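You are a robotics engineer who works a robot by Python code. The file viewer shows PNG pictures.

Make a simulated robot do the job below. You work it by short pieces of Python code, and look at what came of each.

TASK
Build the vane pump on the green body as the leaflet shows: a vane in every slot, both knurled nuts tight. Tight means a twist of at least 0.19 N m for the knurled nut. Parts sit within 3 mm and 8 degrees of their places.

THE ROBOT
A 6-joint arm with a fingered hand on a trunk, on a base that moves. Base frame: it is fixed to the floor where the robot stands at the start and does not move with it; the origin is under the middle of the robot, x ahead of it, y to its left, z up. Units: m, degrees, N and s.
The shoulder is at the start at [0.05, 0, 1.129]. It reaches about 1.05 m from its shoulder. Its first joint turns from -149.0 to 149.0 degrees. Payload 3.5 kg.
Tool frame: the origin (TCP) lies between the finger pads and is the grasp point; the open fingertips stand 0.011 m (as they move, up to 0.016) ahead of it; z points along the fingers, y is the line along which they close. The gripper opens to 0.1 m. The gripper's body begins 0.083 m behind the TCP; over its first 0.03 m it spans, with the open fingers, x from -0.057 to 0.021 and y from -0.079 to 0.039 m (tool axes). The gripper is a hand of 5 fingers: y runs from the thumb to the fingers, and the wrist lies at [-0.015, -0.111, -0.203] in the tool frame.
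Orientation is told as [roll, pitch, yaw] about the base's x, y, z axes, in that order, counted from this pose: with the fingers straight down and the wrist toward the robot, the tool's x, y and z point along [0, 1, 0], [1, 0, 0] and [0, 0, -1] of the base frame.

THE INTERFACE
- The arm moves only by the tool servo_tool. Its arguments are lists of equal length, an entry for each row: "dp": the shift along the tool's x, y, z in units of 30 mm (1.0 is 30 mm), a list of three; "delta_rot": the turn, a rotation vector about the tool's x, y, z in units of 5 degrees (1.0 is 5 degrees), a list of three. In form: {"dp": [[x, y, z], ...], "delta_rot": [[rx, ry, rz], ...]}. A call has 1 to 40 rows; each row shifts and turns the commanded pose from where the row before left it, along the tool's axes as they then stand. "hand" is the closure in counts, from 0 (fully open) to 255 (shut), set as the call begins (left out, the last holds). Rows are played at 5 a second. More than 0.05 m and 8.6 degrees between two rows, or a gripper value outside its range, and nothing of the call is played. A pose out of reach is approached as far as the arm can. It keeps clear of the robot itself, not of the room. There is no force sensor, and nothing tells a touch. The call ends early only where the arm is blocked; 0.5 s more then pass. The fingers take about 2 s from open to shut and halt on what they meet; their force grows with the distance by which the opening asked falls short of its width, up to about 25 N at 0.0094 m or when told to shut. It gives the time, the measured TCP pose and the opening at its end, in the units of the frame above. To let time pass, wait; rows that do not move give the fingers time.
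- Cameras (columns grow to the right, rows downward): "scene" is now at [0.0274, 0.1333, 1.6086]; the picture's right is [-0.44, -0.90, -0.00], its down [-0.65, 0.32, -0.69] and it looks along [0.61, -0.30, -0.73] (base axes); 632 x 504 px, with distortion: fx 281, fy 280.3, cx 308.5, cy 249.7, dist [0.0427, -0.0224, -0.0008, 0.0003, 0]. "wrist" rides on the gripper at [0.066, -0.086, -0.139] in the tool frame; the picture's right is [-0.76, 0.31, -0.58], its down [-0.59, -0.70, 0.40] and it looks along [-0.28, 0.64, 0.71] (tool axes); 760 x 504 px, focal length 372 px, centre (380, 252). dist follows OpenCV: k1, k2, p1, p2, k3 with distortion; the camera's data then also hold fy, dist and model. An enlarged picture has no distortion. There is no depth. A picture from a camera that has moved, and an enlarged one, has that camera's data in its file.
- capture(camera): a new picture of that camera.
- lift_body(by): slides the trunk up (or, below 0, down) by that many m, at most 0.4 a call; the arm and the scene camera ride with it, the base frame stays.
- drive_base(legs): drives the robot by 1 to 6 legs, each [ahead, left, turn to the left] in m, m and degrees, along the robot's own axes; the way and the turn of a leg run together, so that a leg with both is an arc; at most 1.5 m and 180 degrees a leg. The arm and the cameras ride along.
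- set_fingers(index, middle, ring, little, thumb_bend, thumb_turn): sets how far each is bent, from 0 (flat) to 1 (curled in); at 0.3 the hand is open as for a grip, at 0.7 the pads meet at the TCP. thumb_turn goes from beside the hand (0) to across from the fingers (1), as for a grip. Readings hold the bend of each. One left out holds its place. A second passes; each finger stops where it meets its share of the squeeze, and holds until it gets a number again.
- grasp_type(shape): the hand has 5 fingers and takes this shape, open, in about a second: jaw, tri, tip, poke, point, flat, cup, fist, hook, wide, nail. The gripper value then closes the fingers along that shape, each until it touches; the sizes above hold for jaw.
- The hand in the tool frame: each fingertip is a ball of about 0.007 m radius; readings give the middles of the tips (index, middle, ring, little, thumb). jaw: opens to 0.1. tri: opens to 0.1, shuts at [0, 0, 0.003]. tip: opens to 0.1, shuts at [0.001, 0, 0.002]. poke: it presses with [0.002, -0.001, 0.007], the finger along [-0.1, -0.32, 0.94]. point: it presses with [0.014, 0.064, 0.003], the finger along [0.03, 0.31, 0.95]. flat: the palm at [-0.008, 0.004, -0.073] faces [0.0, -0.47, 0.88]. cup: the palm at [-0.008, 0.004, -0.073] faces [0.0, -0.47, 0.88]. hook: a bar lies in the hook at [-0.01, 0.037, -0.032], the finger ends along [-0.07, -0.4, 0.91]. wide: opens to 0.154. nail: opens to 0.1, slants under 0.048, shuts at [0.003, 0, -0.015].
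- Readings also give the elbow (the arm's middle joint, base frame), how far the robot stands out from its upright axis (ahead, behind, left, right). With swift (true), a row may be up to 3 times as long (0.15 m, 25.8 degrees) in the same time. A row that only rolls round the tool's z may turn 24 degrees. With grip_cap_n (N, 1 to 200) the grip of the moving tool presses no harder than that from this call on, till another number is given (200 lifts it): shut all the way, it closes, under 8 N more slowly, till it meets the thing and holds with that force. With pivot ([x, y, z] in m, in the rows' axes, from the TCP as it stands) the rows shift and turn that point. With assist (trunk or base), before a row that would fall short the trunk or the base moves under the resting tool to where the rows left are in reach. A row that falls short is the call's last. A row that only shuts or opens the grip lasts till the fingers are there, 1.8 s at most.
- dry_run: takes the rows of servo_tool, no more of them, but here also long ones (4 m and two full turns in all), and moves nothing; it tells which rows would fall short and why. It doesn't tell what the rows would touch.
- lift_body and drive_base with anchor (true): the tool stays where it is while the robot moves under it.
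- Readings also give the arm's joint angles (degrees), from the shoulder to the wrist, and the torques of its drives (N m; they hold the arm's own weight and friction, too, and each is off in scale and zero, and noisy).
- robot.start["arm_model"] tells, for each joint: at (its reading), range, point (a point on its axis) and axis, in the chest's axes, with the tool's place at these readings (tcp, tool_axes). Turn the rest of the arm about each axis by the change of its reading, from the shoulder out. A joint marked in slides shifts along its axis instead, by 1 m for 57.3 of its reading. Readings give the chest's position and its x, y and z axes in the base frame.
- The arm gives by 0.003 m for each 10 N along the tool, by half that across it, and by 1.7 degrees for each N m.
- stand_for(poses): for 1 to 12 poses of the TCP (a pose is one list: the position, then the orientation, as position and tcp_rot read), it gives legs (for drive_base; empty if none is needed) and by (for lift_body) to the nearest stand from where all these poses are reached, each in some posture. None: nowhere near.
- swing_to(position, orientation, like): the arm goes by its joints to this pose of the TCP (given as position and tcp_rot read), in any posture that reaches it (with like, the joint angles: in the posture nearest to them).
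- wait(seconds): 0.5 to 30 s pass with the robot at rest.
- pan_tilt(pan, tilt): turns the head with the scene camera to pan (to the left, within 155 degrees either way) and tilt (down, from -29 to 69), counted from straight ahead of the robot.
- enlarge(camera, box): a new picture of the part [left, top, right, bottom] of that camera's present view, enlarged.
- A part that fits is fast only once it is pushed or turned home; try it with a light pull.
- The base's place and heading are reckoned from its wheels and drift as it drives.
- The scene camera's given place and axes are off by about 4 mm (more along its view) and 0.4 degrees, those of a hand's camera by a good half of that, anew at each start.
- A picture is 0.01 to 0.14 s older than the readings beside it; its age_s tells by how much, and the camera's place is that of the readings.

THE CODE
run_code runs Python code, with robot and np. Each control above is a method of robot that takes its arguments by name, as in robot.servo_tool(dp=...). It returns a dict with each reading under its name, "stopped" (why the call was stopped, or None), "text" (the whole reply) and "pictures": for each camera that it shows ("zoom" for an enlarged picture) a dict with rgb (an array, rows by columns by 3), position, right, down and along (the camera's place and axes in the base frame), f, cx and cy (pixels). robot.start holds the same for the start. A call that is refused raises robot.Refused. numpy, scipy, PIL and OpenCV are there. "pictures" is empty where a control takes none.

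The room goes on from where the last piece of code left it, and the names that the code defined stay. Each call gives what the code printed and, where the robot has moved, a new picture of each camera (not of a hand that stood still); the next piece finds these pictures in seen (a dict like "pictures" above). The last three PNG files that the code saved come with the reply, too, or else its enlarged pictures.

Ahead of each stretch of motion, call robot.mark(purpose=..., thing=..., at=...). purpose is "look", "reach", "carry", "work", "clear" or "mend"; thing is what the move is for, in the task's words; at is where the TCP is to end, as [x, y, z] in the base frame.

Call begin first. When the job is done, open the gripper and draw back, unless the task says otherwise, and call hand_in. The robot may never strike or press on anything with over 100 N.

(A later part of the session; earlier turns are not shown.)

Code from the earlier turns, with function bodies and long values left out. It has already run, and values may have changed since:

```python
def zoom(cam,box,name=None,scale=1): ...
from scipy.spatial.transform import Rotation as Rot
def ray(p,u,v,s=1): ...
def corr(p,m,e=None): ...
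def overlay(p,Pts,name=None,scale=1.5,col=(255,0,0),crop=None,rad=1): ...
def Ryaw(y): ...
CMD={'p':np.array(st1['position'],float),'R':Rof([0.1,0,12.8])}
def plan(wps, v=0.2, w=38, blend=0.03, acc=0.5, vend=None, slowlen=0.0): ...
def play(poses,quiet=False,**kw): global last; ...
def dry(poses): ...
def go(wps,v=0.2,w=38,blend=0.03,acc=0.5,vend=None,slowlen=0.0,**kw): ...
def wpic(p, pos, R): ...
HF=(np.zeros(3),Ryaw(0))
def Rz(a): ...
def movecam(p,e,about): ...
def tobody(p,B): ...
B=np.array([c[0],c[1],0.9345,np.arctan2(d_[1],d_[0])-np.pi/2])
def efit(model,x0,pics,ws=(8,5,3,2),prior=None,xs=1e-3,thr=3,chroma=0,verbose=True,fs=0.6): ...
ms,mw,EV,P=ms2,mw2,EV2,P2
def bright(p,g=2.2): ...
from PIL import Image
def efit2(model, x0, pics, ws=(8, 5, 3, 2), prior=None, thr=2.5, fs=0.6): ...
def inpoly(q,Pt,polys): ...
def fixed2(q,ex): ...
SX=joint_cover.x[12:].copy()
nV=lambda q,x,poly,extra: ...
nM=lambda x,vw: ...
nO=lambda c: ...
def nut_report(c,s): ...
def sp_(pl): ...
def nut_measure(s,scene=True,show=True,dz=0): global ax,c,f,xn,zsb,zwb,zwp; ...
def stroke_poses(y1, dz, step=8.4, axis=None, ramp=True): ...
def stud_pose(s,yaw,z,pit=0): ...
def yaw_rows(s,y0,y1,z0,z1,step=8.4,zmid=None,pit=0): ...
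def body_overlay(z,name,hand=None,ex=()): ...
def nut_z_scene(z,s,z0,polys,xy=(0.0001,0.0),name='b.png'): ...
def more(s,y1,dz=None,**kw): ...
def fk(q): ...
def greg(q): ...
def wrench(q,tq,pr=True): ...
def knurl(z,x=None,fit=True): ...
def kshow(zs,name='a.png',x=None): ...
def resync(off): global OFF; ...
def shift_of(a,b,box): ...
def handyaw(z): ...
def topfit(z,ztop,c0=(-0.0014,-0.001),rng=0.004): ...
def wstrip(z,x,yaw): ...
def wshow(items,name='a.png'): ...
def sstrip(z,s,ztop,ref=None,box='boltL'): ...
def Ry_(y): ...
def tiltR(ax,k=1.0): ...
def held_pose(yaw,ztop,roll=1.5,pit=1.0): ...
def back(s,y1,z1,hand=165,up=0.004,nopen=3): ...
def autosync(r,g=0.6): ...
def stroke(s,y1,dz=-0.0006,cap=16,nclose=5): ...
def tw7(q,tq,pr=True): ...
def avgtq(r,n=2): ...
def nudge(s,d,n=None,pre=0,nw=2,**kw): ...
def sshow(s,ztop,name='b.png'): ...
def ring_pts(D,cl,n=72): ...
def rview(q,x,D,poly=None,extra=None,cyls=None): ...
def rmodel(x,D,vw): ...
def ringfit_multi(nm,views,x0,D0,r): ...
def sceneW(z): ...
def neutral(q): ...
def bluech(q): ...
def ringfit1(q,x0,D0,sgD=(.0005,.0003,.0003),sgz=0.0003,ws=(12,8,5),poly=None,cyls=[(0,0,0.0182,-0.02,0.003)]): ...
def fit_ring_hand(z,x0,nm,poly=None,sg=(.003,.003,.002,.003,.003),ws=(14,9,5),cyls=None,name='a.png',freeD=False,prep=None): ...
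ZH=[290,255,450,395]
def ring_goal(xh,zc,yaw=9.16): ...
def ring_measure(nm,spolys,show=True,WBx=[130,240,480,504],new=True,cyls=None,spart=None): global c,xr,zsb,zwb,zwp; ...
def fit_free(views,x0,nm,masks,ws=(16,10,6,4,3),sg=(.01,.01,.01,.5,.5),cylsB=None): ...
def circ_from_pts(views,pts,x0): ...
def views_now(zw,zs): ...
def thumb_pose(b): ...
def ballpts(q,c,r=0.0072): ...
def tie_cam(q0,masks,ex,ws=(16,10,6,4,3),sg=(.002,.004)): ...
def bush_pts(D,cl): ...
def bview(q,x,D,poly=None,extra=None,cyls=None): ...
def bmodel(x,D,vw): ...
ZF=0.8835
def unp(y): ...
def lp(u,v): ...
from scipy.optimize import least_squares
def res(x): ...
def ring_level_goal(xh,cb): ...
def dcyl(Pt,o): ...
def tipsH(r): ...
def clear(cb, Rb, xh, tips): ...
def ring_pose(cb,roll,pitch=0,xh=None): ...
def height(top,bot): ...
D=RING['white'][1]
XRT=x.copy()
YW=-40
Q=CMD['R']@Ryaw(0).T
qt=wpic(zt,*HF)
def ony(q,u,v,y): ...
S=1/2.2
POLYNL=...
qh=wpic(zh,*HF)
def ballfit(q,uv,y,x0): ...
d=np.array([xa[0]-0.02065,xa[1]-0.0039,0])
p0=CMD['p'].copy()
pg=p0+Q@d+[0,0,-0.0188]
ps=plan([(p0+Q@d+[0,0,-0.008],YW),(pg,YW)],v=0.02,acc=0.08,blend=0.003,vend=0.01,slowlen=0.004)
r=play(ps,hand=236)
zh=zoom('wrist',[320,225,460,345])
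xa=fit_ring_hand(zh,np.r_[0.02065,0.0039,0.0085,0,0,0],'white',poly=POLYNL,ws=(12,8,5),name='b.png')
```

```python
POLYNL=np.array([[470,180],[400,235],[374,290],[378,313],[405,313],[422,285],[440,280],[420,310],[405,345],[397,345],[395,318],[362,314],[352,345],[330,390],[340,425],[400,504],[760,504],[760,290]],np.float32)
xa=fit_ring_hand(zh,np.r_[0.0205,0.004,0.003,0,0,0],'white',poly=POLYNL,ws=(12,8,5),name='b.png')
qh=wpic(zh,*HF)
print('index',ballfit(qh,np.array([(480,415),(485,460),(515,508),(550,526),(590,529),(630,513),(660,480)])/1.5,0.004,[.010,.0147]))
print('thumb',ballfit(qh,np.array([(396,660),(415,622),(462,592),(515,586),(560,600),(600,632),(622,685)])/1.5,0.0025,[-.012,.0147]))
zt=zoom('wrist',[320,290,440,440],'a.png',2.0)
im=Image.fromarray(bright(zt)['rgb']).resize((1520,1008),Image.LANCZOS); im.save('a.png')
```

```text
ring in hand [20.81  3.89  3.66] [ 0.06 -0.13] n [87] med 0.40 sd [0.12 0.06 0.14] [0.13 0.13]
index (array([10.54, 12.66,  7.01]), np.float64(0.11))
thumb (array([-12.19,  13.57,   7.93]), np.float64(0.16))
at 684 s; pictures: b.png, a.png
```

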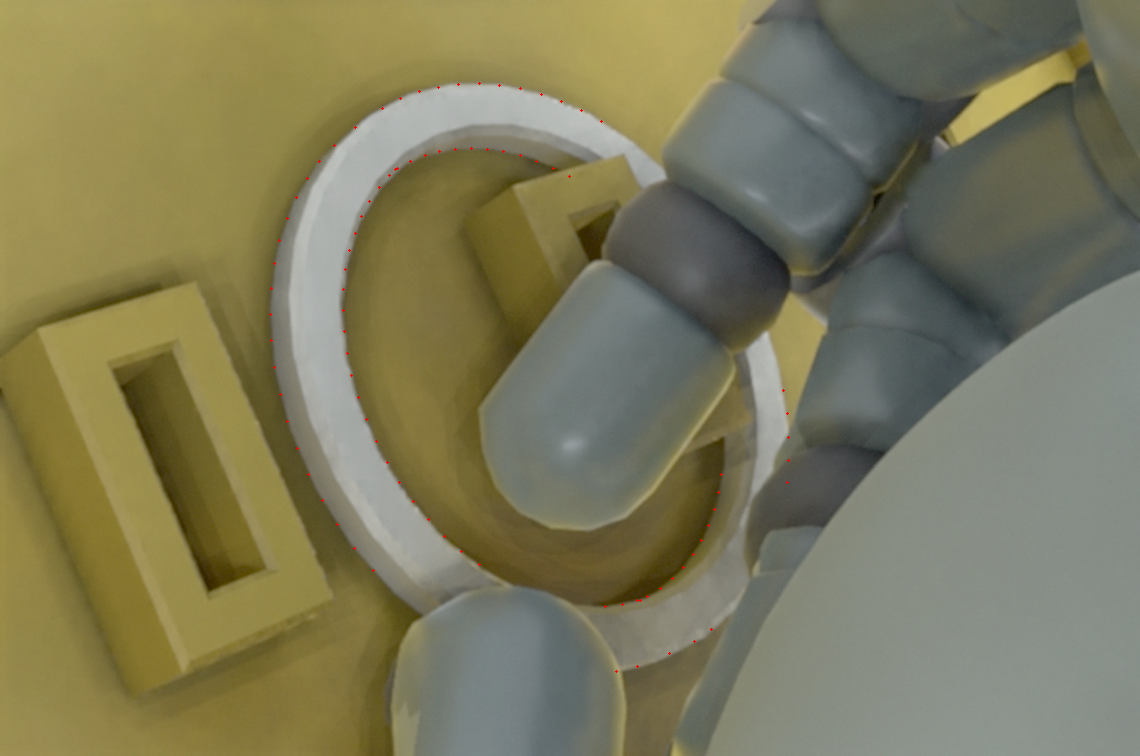

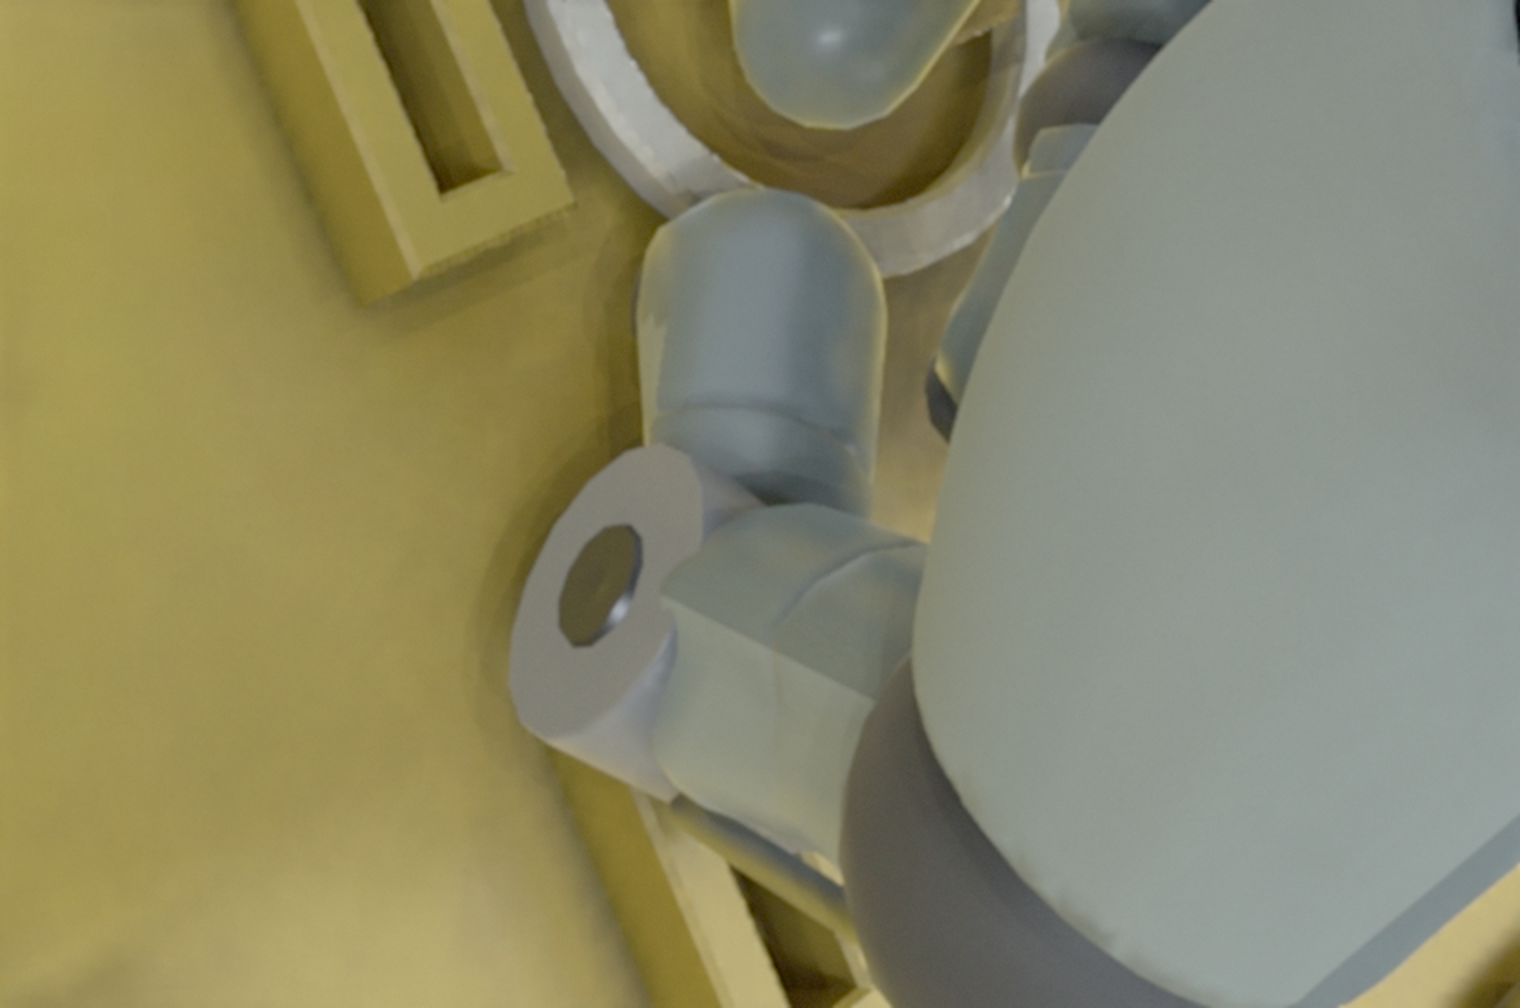

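```python
w=wrench(r['joint angles'],r['joint torques'],False); Rt=fk(r['joint angles'])[4]; print('F,M tool',(Rt.T@w[:3]).round(2),(Rt.T@w[3:]).round(3))
# cameras as they were at t=670 (tri, level hand over the boss)
zsx=zoom('scene',[384,222,444,284]); zwx=zoom('wrist',ZH)
qsx=movecam(tobody(corr(zsx,ms),B),SX,np.zeros(3)); qsx['position']=qsx['position']-np.array([2.55,-5.0,87.3+0.3])*1e-3
qwx=wpic(zwx,*HF)
def tri2(a,b):
    (o1,d1),(o2,d2)=a,b; d1=d1/np.linalg.norm(d1); d2=d2/np.linalg.norm(d2)
    t=np.linalg.lstsq(np.c_[d1,-d2],o2-o1,rcond=None)[0]; p1=o1+t[0]*d1; p2=o2+t[1]*d2
    return ((p1+p2)/2*1e3).round(1),round(np.linalg.norm(p1-p2)*1e3,2)
print('thumb plate',tri2(ray(qsx,730/1.8,437/1.8),ray(qwx,435/1.5,738/1.5)))
print('thumb ball',tri2(ray(qsx,695/1.8,457/1.8),ray(qwx,445/1.5,690/1.5)))
print('index ball',tri2(ray(qsx,531/1.8,314/1.8),ray(qwx,563/1.5,148/1.5)))
print('middle ball',tri2(ray(qsx,623/1.8,320/1.8),ray(qwx,688/1.5,333/1.5)))
print('index dip',tri2(ray(qsx,533/1.8,262/1.8),ray(qwx,657/1.5,48/1.5)))
print('middle dip',tri2(ray(qsx,611/1.8,252/1.8),ray(qwx,800/1.5,205/1.5)))
```

```text
F,M tool [-1.1   0.41 14.13] [-0.261  0.134 -0.153]
thumb plate (array([-39.8,   9.1,  15. ]), np.float64(0.15))
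thumb ball (array([-26.1,  -1.8,  -9.9]), np.float64(1.03))
index ball (array([21.9,  8.9, -5.3]), np.float64(0.27))
middle ball (array([ 13.7, -10.7,  -6.7]), np.float64(0.3))
index dip (array([25.5, 10.5,  9.4]), np.float64(0.7))
middle dip (array([ 23.3, -10.2,   6.8]), np.float64(0.47))
at 684 s; pictures: 1238_zoom.png, 1239_zoom.png
```

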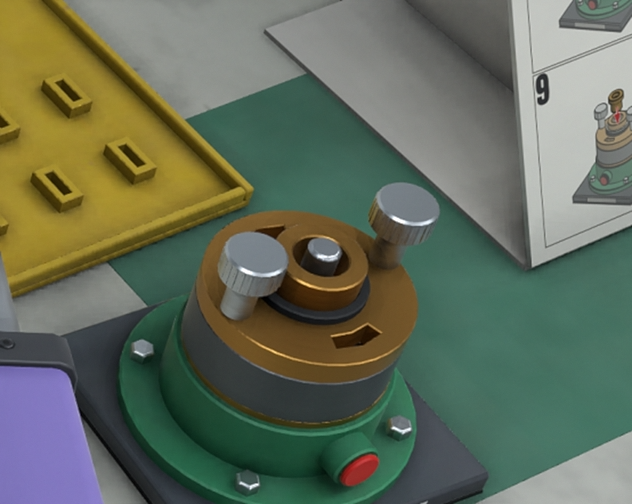

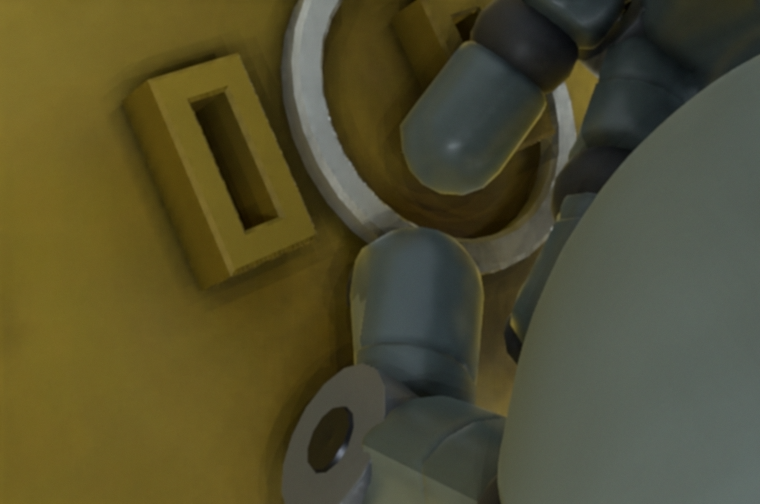

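```python
pg=CMD['p']+[0,0,0.003]
robot.mark(purpose='mend',thing='white ring',at=[float(v) for v in pg])
r=play([(pg,CMD['R'])]*5,hand=255,grip_cap_n=5)
print(r['fingertips'],r['grip_width']); tw7(r['joint angles'],r['joint torques'])
zh=zoom('wrist',[320,225,460,345])
POLYNL=np.array([[470,180],[400,235],[374,290],[376,316],[362,314],[352,345],[330,390],[340,425],[400,504],[760,504],[760,290]],np.float32)
POLYNL=np.array([[470,180],[400,235],[374,290],[372,312],[358,318],[352,345],[330,390],[340,425],[400,504],[760,504],[760,290]],np.float32)
xa=fit_ring_hand(zh,xa,'white',poly=POLYNL,ws=(12,8,5),sg=(.003,.003,.003,.05,.05),name='b.png')
```

```text
t=685.2 rows=5 pos=[0.8129, -0.0489, 0.8819] rot=[0.0, 0.2, -40.0] err_mm=[-0.9 -1.3  1.7] err_deg=[0.13 0.15 0.  ] w=0.0003 stop=None
   q=[28.6, 77.8, 0.0, 6.6, -20.1, -45.2, 34.1] tq=[0.26, 21.13, 0.37, -5.33, -0.26, 0.54, -0.07] chestz=1.2104
[[0.0056, 0.0029, -0.0168], [-0.008, -0.0132, -0.0367], [-0.0229, -0.0172, -0.0451], [-0.0316, -0.0169, -0.0531], [0.003, -0.0072, -0.0156]] 0.0003
   F tool [-0.4 -0.   3.2] d7 -0.05 twist(j7) -0.03 Mz 0.06
ring in hand [21.6   3.67  3.68] [ 0.54 -0.74] n [64] med 0.28 sd [0.66 0.25 0.84] [0.46 0.33]
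at 685 s; pictures: scene, wrist, b.png
```

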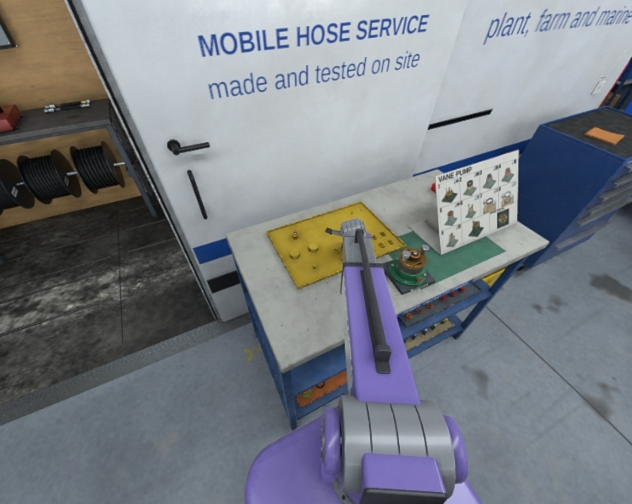

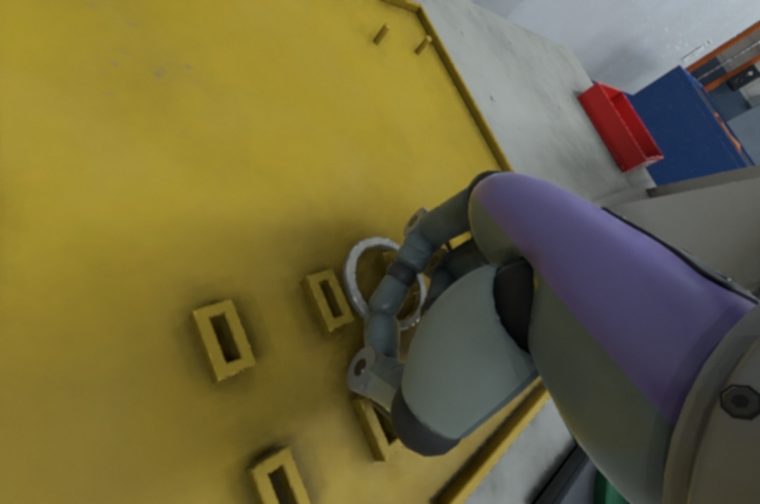

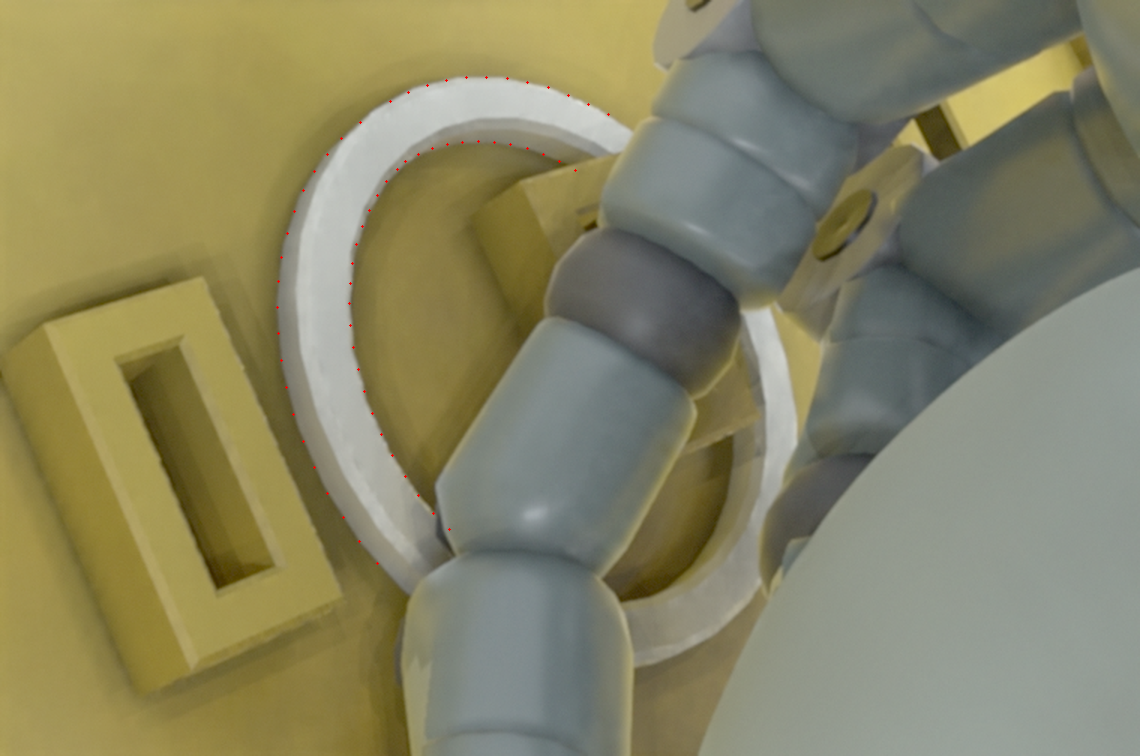

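```python
qh=wpic(zh,*HF)
for nm,(u,v),ys in [('idx nail a',(436,515),(.008,.010,.012)),('idx nail b',(450,550),(.008,.010,.012)),('th nail',(397,655),(.007,.009,.011))]:
    print(nm,[(ony(qh,u/1.5,v/1.5,y)*1e3).round(1).tolist() for y in ys])
zh0=zh
pg=CMD['p']+[0,0,0.012]
robot.mark(purpose='mend',thing='white ring',at=[float(v) for v in pg])
r=go([(pg,YW)],v=0.025,acc=0.1)
print(r['fingertips'],r['grip_width']); tw7(r['joint angles'],r['joint torques'])
zh=zoom('wrist',[320,225,460,345])
xb=fit_ring_hand(zh,xa,'white',poly=POLYNL,ws=(14,8,5),sg=(.003,.003,.003,.1,.1),name='b.png')
```

```text
idx nail a [[3.5, 8.0, 3.9], [0.5, 10.0, 8.5], [-2.6, 12.0, 13.0]]
idx nail b [[-1.2, 8.0, 8.5], [-4.1, 10.0, 12.8], [-7.0, 12.0, 17.2]]
th nail [[-8.2, 7.0, 4.4], [-10.8, 9.0, 8.9], [-13.4, 11.0, 13.3]]
t=686.4 rows=4 pos=[0.8135, -0.0497, 0.8922] rot=[0.0, 0.1, -39.8] err_mm=[-0.3 -2.1  0. ] err_deg=[0.06 0.08 0.2 ] w=0.0003 stop=None
   q=[28.6, 78.9, 0.0, 6.4, -19.8, -46.2, 33.6] tq=[0.42, 22.23, 0.43, -5.43, -0.28, 0.89, -0.03] chestz=1.2104
[[0.0056, 0.0029, -0.0168], [-0.0081, -0.0151, -0.0456], [-0.0228, -0.0191, -0.0527], [-0.0315, -0.0182, -0.06], [0.0029, -0.0073, -0.0166]] 0.0003
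   F tool [-0.5  0.   1.1] d7 -0.01 twist(j7) 0.01 Mz 0.02
ring in hand [21.64  3.99  3.56] [ 2.78 -6.1 ] n [16] med 0.40 sd [1.6  0.58 2.37] [2.38 1.52]
at 686 s; pictures: scene, wrist, b.png
```

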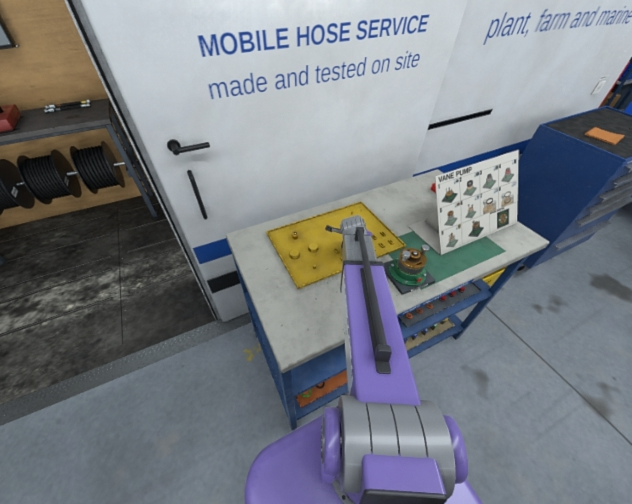

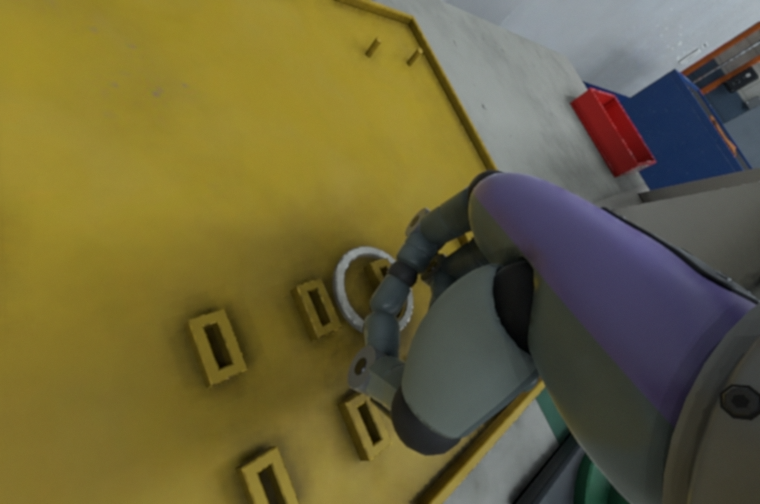

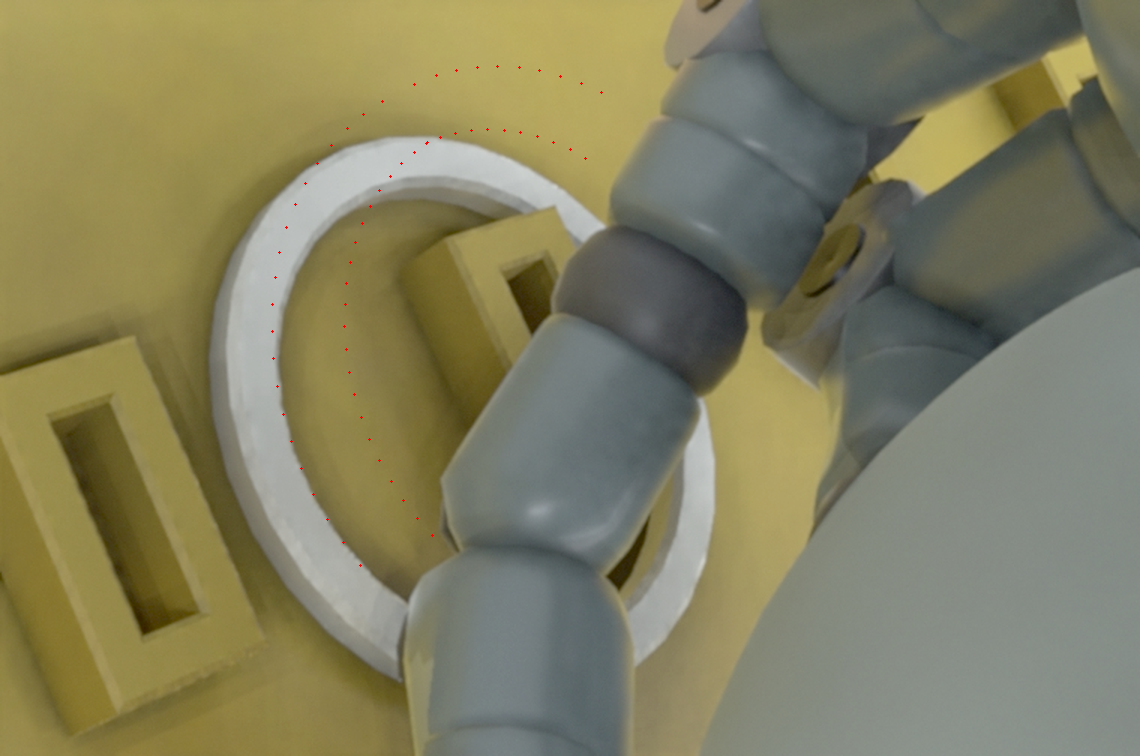

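```python
xa=fit_ring_hand(zh,np.r_[0.0215,0.0038,-0.0068,0,0,0],'white',poly=POLYNL,ws=(14,8,5),name=None)
Q=CMD['R']@Ryaw(0).T
RW=CMD['p']+Q@xa[:3]; print('ring in command frame',RW, (RW-XRT[:3])*1e3)
YW=-6; Q2=Rz(np.radians(YW))
pg=RW-Q2@np.array([-0.001,0.003,-0.020])
ps=plan([(CMD['p']+[0.003,-0.002,0.012],-34),(pg,YW)],v=0.06,w=35,acc=0.2,blend=0.006); print(len(ps),dry(ps)[:22])
robot.mark(purpose='mend',thing='white ring',at=[float(v) for v in pg])
r=play(ps+[ps[-1]],hand=135)
print(r['fingertips'],r['grip_width'],r['bend'])
zh=zoom('wrist',[280,225,480,445],'a.png',2.0)
zs=zoom('scene',[330,222,380,262],'b.png',1.5)
```

```text
ring in hand [20.97  3.49 -6.42] [ 0.04 -0.07] n [67] med 0.38 sd [0.34 0.13 0.46] [0.16 0.15]
ring in command frame [ 0.8321 -0.0584  0.8858] [0.5862 1.6603 0.2917]
7 every row is in reach

t=688.2 rows=8 pos=[0.8317, -0.0642, 0.9042] rot=[-0.2, 0.2, -6.0] err_mm=[-1.1 -2.7 -1.6] err_deg=[-0.18  0.22  0.  ] w=0.0466 stop=None
   q=[35.5, 80.6, 0.0, 7.9, 13.8, -45.8, -23.5] tq=[0.5, 23.32, 0.3, -4.42, 0.27, 1.06, -0.07] chestz=1.2104
[[0.0001, 0.0311, -0.0143], [-0.008, -0.012, -0.032], [-0.0241, -0.0158, -0.0417], [-0.0329, -0.0159, -0.0492], [0.0, -0.0301, -0.0128]] 0.0466 [0.59, 0.91, 0.94, 0.96, 0.42, 1.0]
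at 688 s; pictures: scene, wrist, a.png, b.png
```

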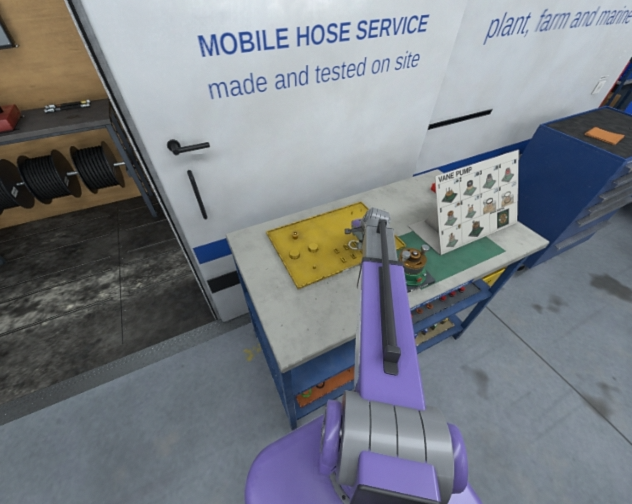

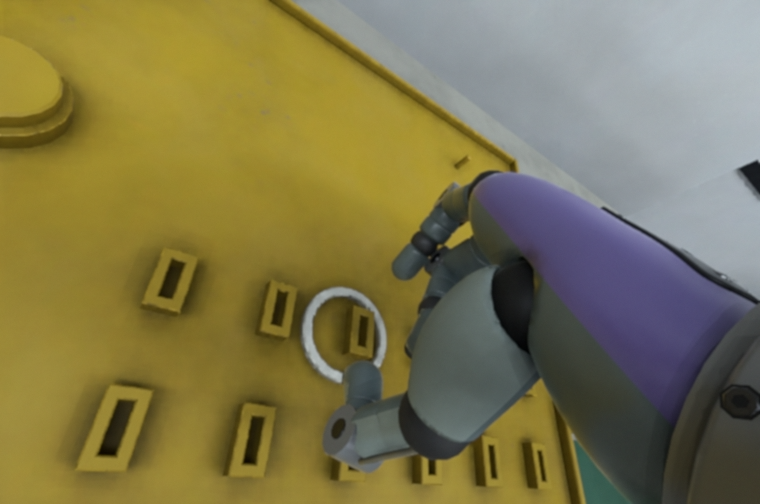

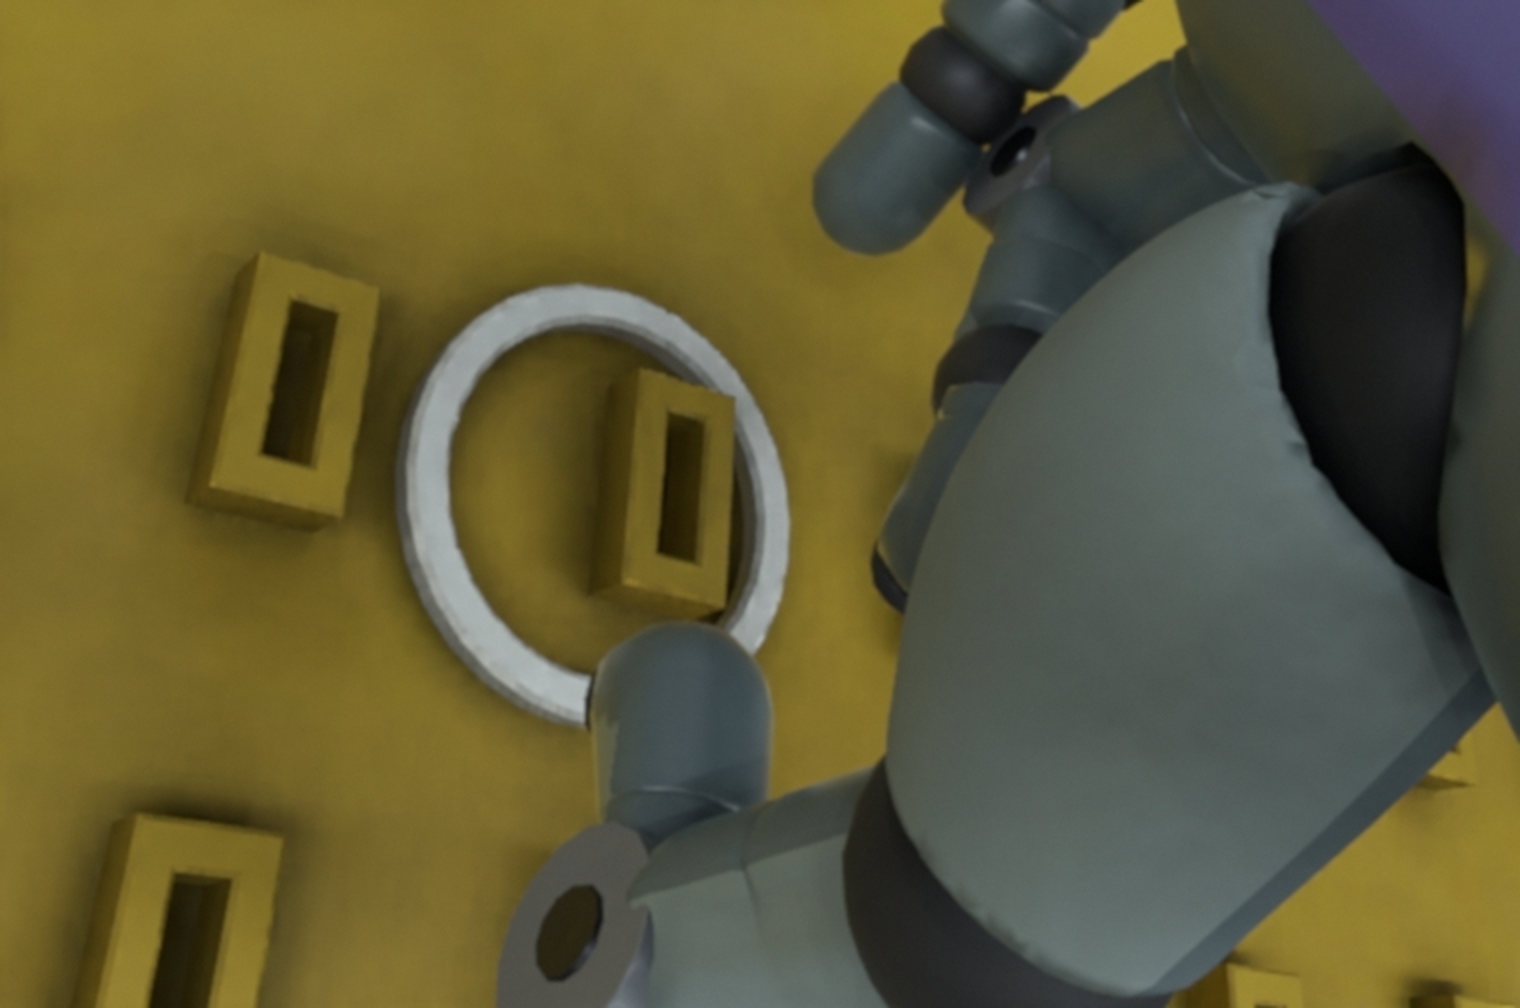

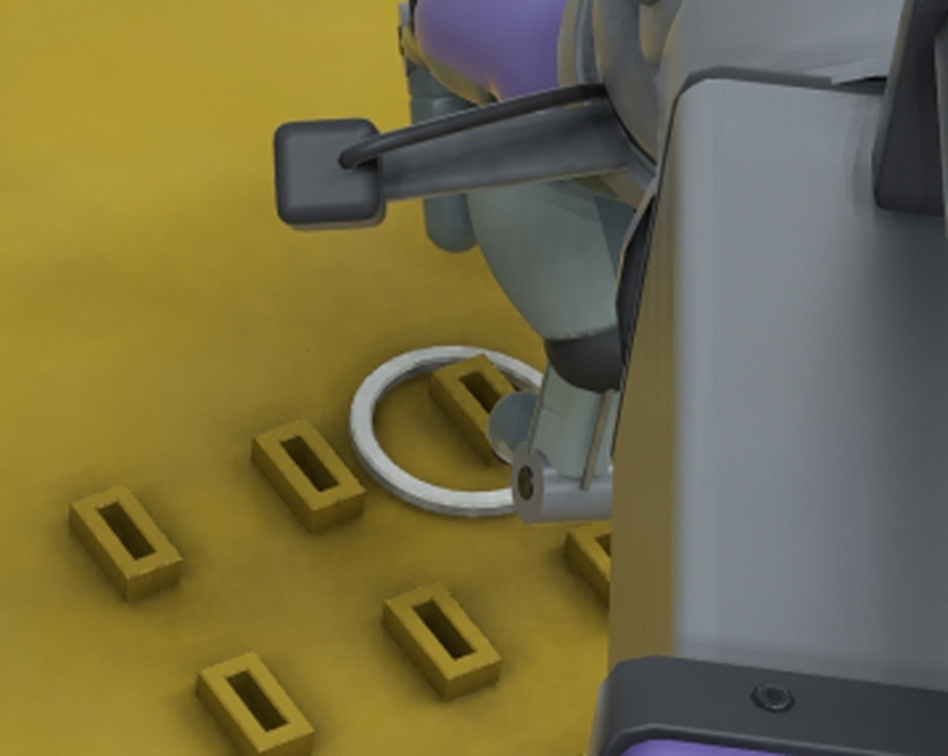

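```python
POLYN2=np.array([[470,170],[388,262],[395,284],[420,282],[405,345],[402,390],[385,395],[383,366],[360,357],[341,368],[338,405],[320,430],[330,470],[400,504],[760,504],[760,290]],np.float32)
zh2=zoom('wrist',[285,245,445,405])
xa=fit_ring_hand(zh2,np.r_[0,0.005,-0.0185,0,0,0],'white',poly=POLYN2,ws=(14,8,5),name='a.png')
# scene camera into the hand frame, tied by the ring
qs=sceneW(zs); x=XRT.copy(); c0=x.copy(); qbl=bluech(qs)
for ws in ((8,5),(3,2)):
    vw=rview(qbl,x,D,None,lambda Pt:~inpoly(qs,Pt,[np.array([(425,365),(485,348),(540,380),(540,330),(700,330),(700,560),(505,530),(480,470)])/1.5]))
    x=efit2(lambda y,v:rmodel(y,D,v),x,[vw],ws=ws,prior=lambda y:(y-c0)/np.r_[.01,.01,1e-4,1e-3,1e-3,1e-4],thr=3)
print('ring scene',x[:3],efit.n)
Q=CMD['R']@Ryaw(0).T; ph_=x[:3]-Q@xa[:3]
def tohand(q,ph_,Q):
    q=dict(q); q['position']=Q.T@(np.array(q['position'])-ph_)
    for k in('right','down','along'): q[k]=Q.T@np.array(q[k])
    return q
qsh=tohand(qs,ph_,Q); qw=wpic(zh,*HF)
def ball2(obs,x0):
    rays=[ray(q,u,v) for q,uv in obs for u,v in uv]
    res=lambda p:[(np.linalg.norm(np.cross(p[:3]-o,d/np.linalg.norm(d)))-p[3])*1e3 for o,d in rays]
    s=least_squares(res,np.r_[x0,0.007],x_scale=1e-3); return (s.x*1e3).round(2),np.abs(s.fun).max().round(2)
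print('index',ball2([(qw,np.array([(814,185),(818,215),(840,243),(872,254),(905,247),(925,228)])/2.),(qsh,np.array([(425,220),(428,238),(440,249),(455,252),(470,248)])/1.5)],[.03,0,.014]))
print('thumb',ball2([(qw,np.array([(594,680),(605,655),(640,629),(685,622),(730,636),(760,668),(772,715)])/2.),(qsh,np.array([(488,430),(493,408),(508,394),(528,390),(493,448)])/1.5)],[-.03,0,.013]))
print('plate',tri2(ray(qsh,526/1.5,482/1.5),ray(qw,569/2,932/2)))
```

```text
ring in hand [ -1.42   3.6  -19.62] [ 0.11 -0.05] n [105] med 0.26 sd [0.14 0.09 0.24] [0.14 0.14]
ring scene [ 0.8318 -0.06    0.8855] [80]
index (array([28.59,  1.96, 12.94,  6.57]), np.float64(0.28))
thumb (array([-31.04,   1.53,  10.64,   7.82]), np.float64(0.37))
plate (array([-52.9,   8. ,  18.4]), np.float64(0.23))
at 688 s; pictures: a.png
```

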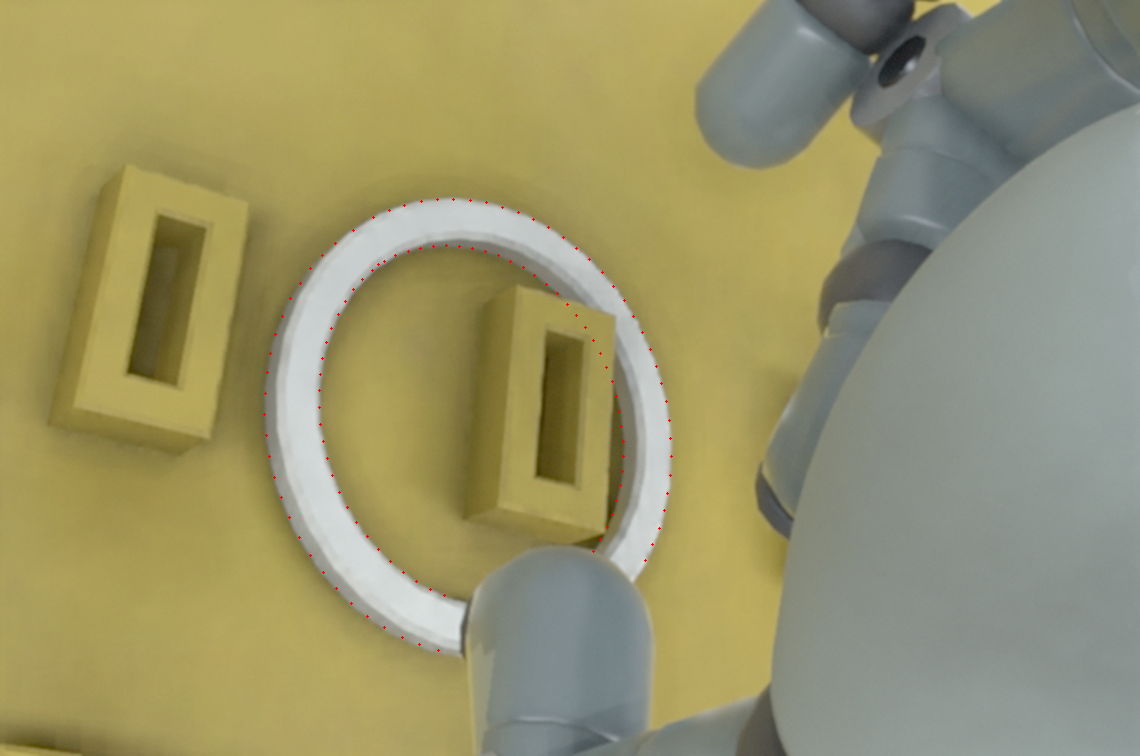

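```python
RW=CMD['p']+Q@xa[:3]
Qp=Q@Rot.from_euler('y',3.3,degrees=True).as_matrix(); Rp=Qp@Ryaw(0)
def at_ring(xh): return RW-Q@np.array(xh)
p1=at_ring([-0.0006,0.0017,-0.010]); pg=at_ring([-0.0006,0.0017,0.0015+0.003])
robot.mark(purpose='mend',thing='white ring',at=[float(v) for v in pg])
ps=plan([(p1,Rp),(pg,Rp)],v=0.03,w=15,acc=0.1,blend=0.004,vend=0.012,slowlen=0.006); print(len(ps))
r=play(ps,hand=127)
print(r['fingertips'],r['grip_width']); tw7(r['joint angles'],r['joint torques'])
zh=zoom('wrist',[300,235,460,395],'b.png',1.8)
zs=zoom('scene',[335,229,375,261],'c.png',1.5)
POLYN2=np.array([[470,170],[386,258],[392,284],[420,284],[405,345],[402,390],[385,395],[383,368],[360,359],[340,370],[338,405],[320,430],[330,470],[400,504],[760,504],[760,290]],np.float32)
xa=fit_ring_hand(zh,np.r_[-0.0006,0.0017,0.002,0,np.radians(-3.3),0],'white',poly=POLYN2,ws=(14,8,5),name='a.png')
```

```text
7
t=690.0 rows=7 pos=[0.832, -0.061, 0.8819] rot=[-0.2, 3.3, -6.0] err_mm=[-0.2 -1.5  0.2] err_deg=[-0.2   0.02  0.01] w=0.0496 stop=None
   q=[35.0, 79.3, 0.0, 8.5, 12.1, -47.3, -22.1] tq=[-0.26, 20.29, 0.5, -5.06, -0.02, 0.49, 0.01] chestz=1.2105
[[0.0006, 0.0325, -0.0133], [-0.008, -0.012, -0.032], [-0.0241, -0.0158, -0.0417], [-0.0329, -0.0159, -0.0492], [0.002, -0.0319, -0.0123]] 0.0496
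   F tool [ 0.7 -0.3  4.9] d7 0.03 twist(j7) 0.04 Mz 0.13
ring in hand [-0.55  1.03  2.08] [ 0.04 -3.23] n [105] med 0.35 sd [0.11 0.08 0.18] [0.14 0.13]
at 690 s; pictures: scene, wrist, b.png, c.png, a.png
```

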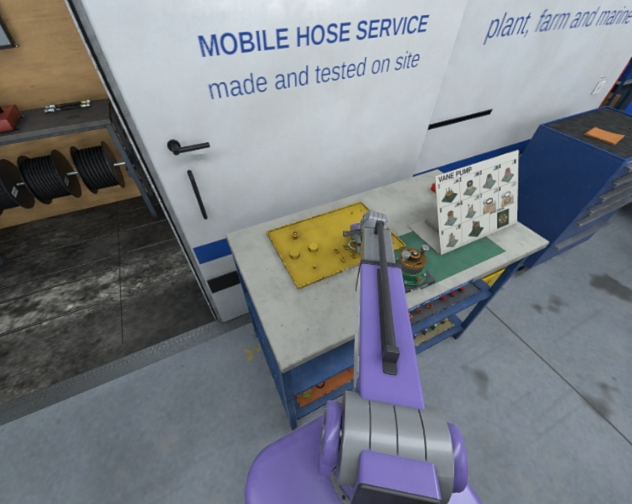

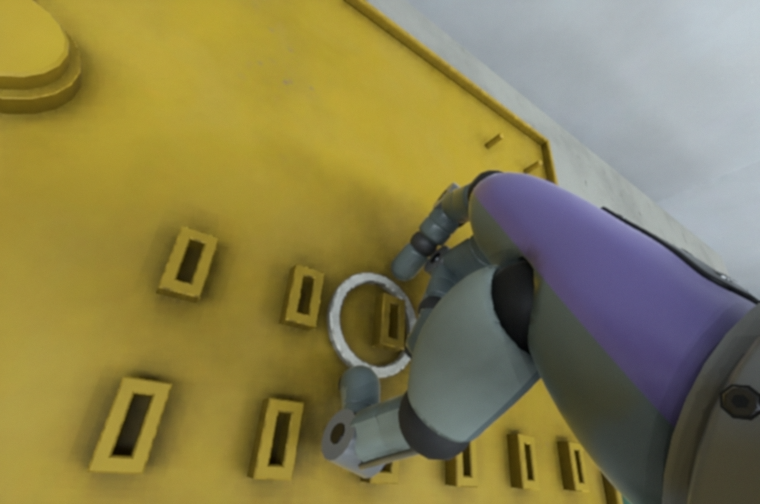

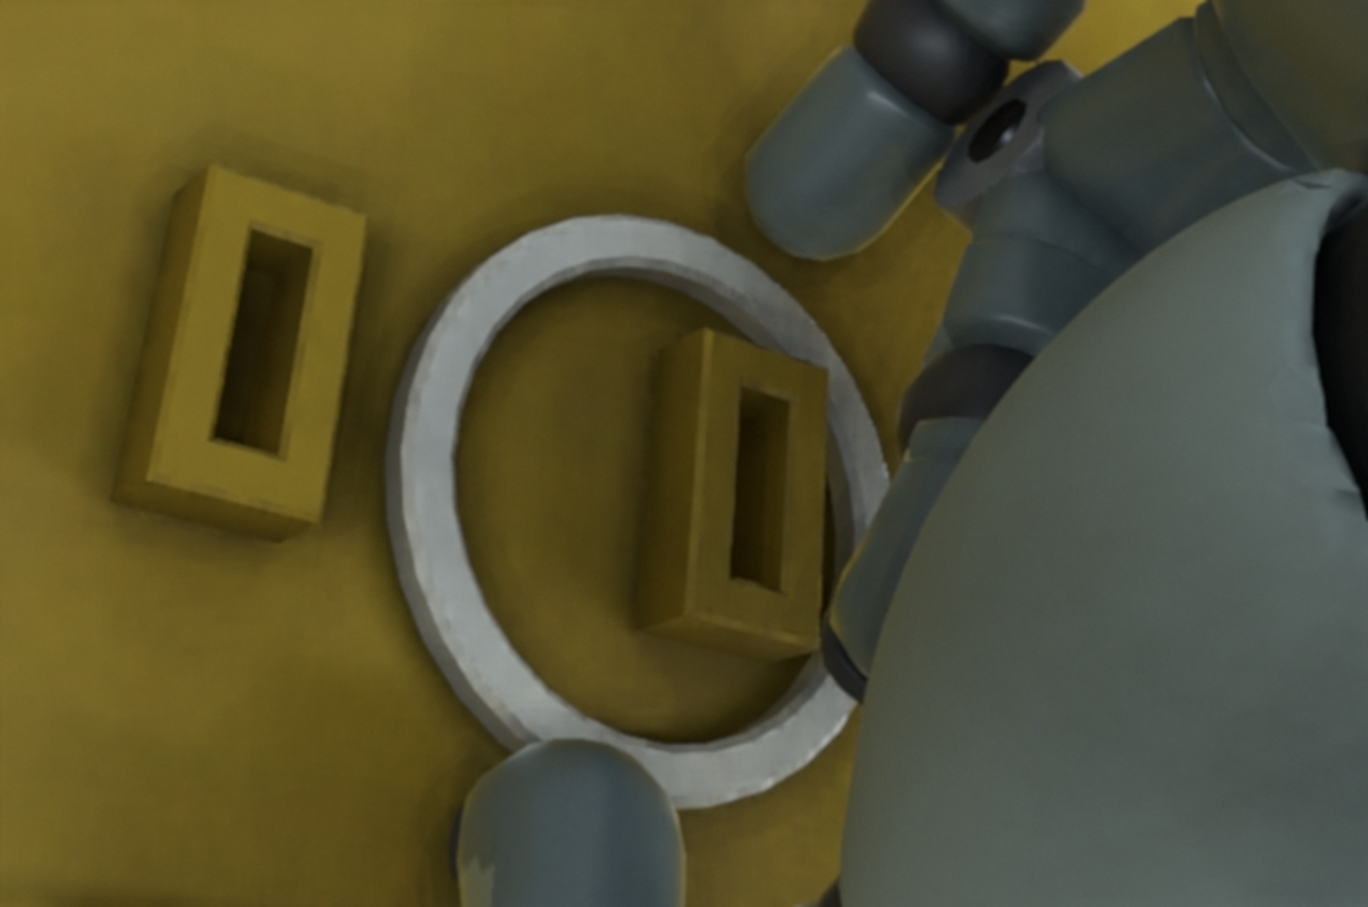

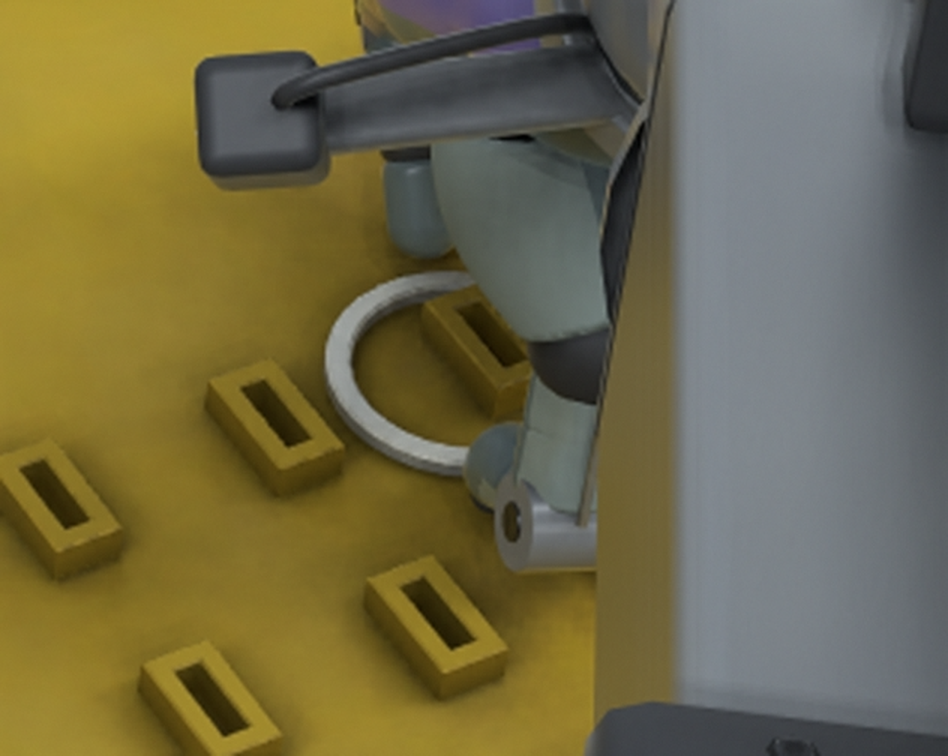

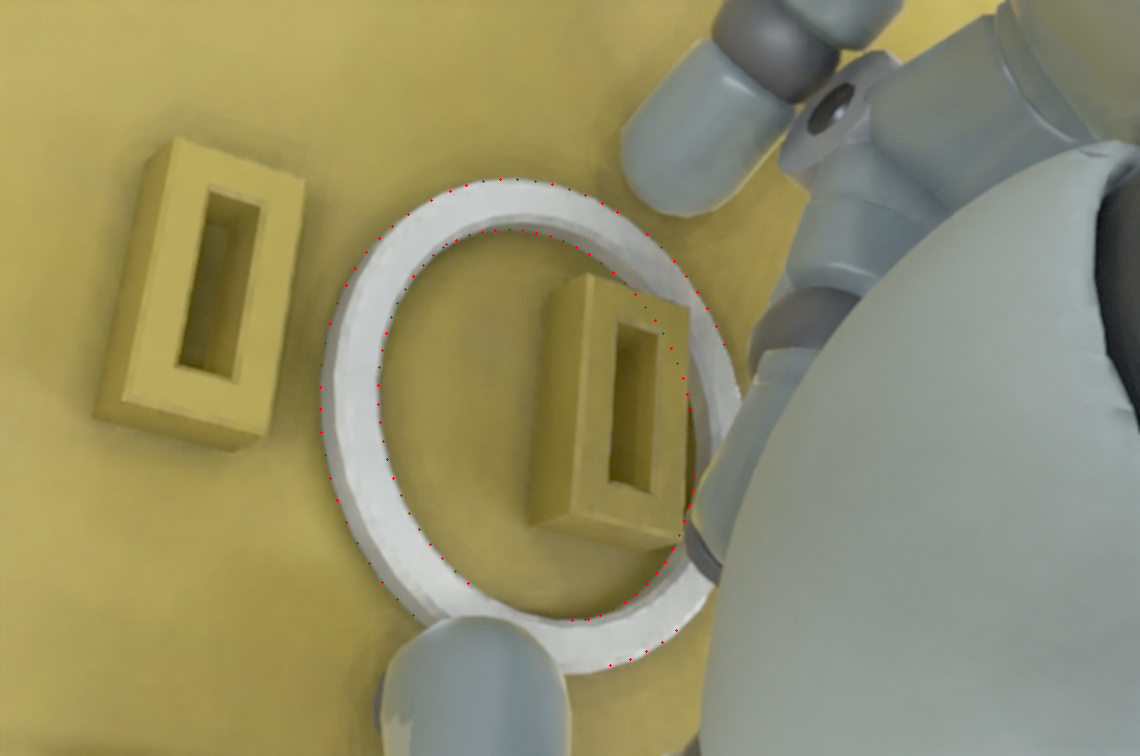

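```python
def cams_ringframe(zw,zs,xa):
    # frame: origin on the tray under the ring centre, x along the hand, z up
    Rr=Rot.from_euler('xyz',xa[3:6]).as_matrix(); qw=tohand(wpic(zw,*HF),xa[:3]-Rr@[0,0,0.002],Rr)
    qs=tohand(sceneW(zs),np.r_[XRT[:2]+[0.0002,0.0001],ZF],Rz(np.radians(YW)))
    return qw,qs
qw,qs=cams_ringframe(zh,zs,xa)
overlay(qs,rmodel(np.r_[0,0,.002,0,0,0],D,rview(qs,np.r_[0,0,.002,0,0,0],D))[1],'a.png',scale=1.5)
print('index',ball2([(qw,np.array([(747,165),(746,195),(758,228),(785,250),(820,260),(855,253),(880,232)])/1.8),(qs,np.array([(385,215),(389,237),(402,252),(425,259),(447,254)])/1.5)],[.03,0,.012]))
print('thumb',ball2([(qw,np.array([(458,840),(468,795),(495,765),(545,740),(600,742),(650,775),(678,820)])/1.8),(qs,np.array([(463,468),(468,447),(483,430),(505,422),(468,490)])/1.5)],[-.03,0,.011]))
print('thumb nail',tri2(ray(qs,476/1.5,505/1.5),ray(qw,452/1.8,850/1.8)))
print('plate',tri2(ray(qs,512/1.5,521/1.5),(ray(tohand(wpic(seen['wrist'],*HF),xa[:3]-[0,0,.002],Rot.from_euler('xyz',xa[3:6]).as_matrix()),337.5,433.5))))
```

```text
index (array([32.26, -0.42,  8.  ,  6.91]), np.float64(0.18))
thumb (array([-31.9 ,   0.52,  11.35,   7.83]), np.float64(0.22))
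thumb nail (array([-33.5,   5.8,   4.6]), np.float64(0.08))
plate (array([-52.6,   6.4,  20.9]), np.float64(0.18))
at 690 s; pictures: a.png
```

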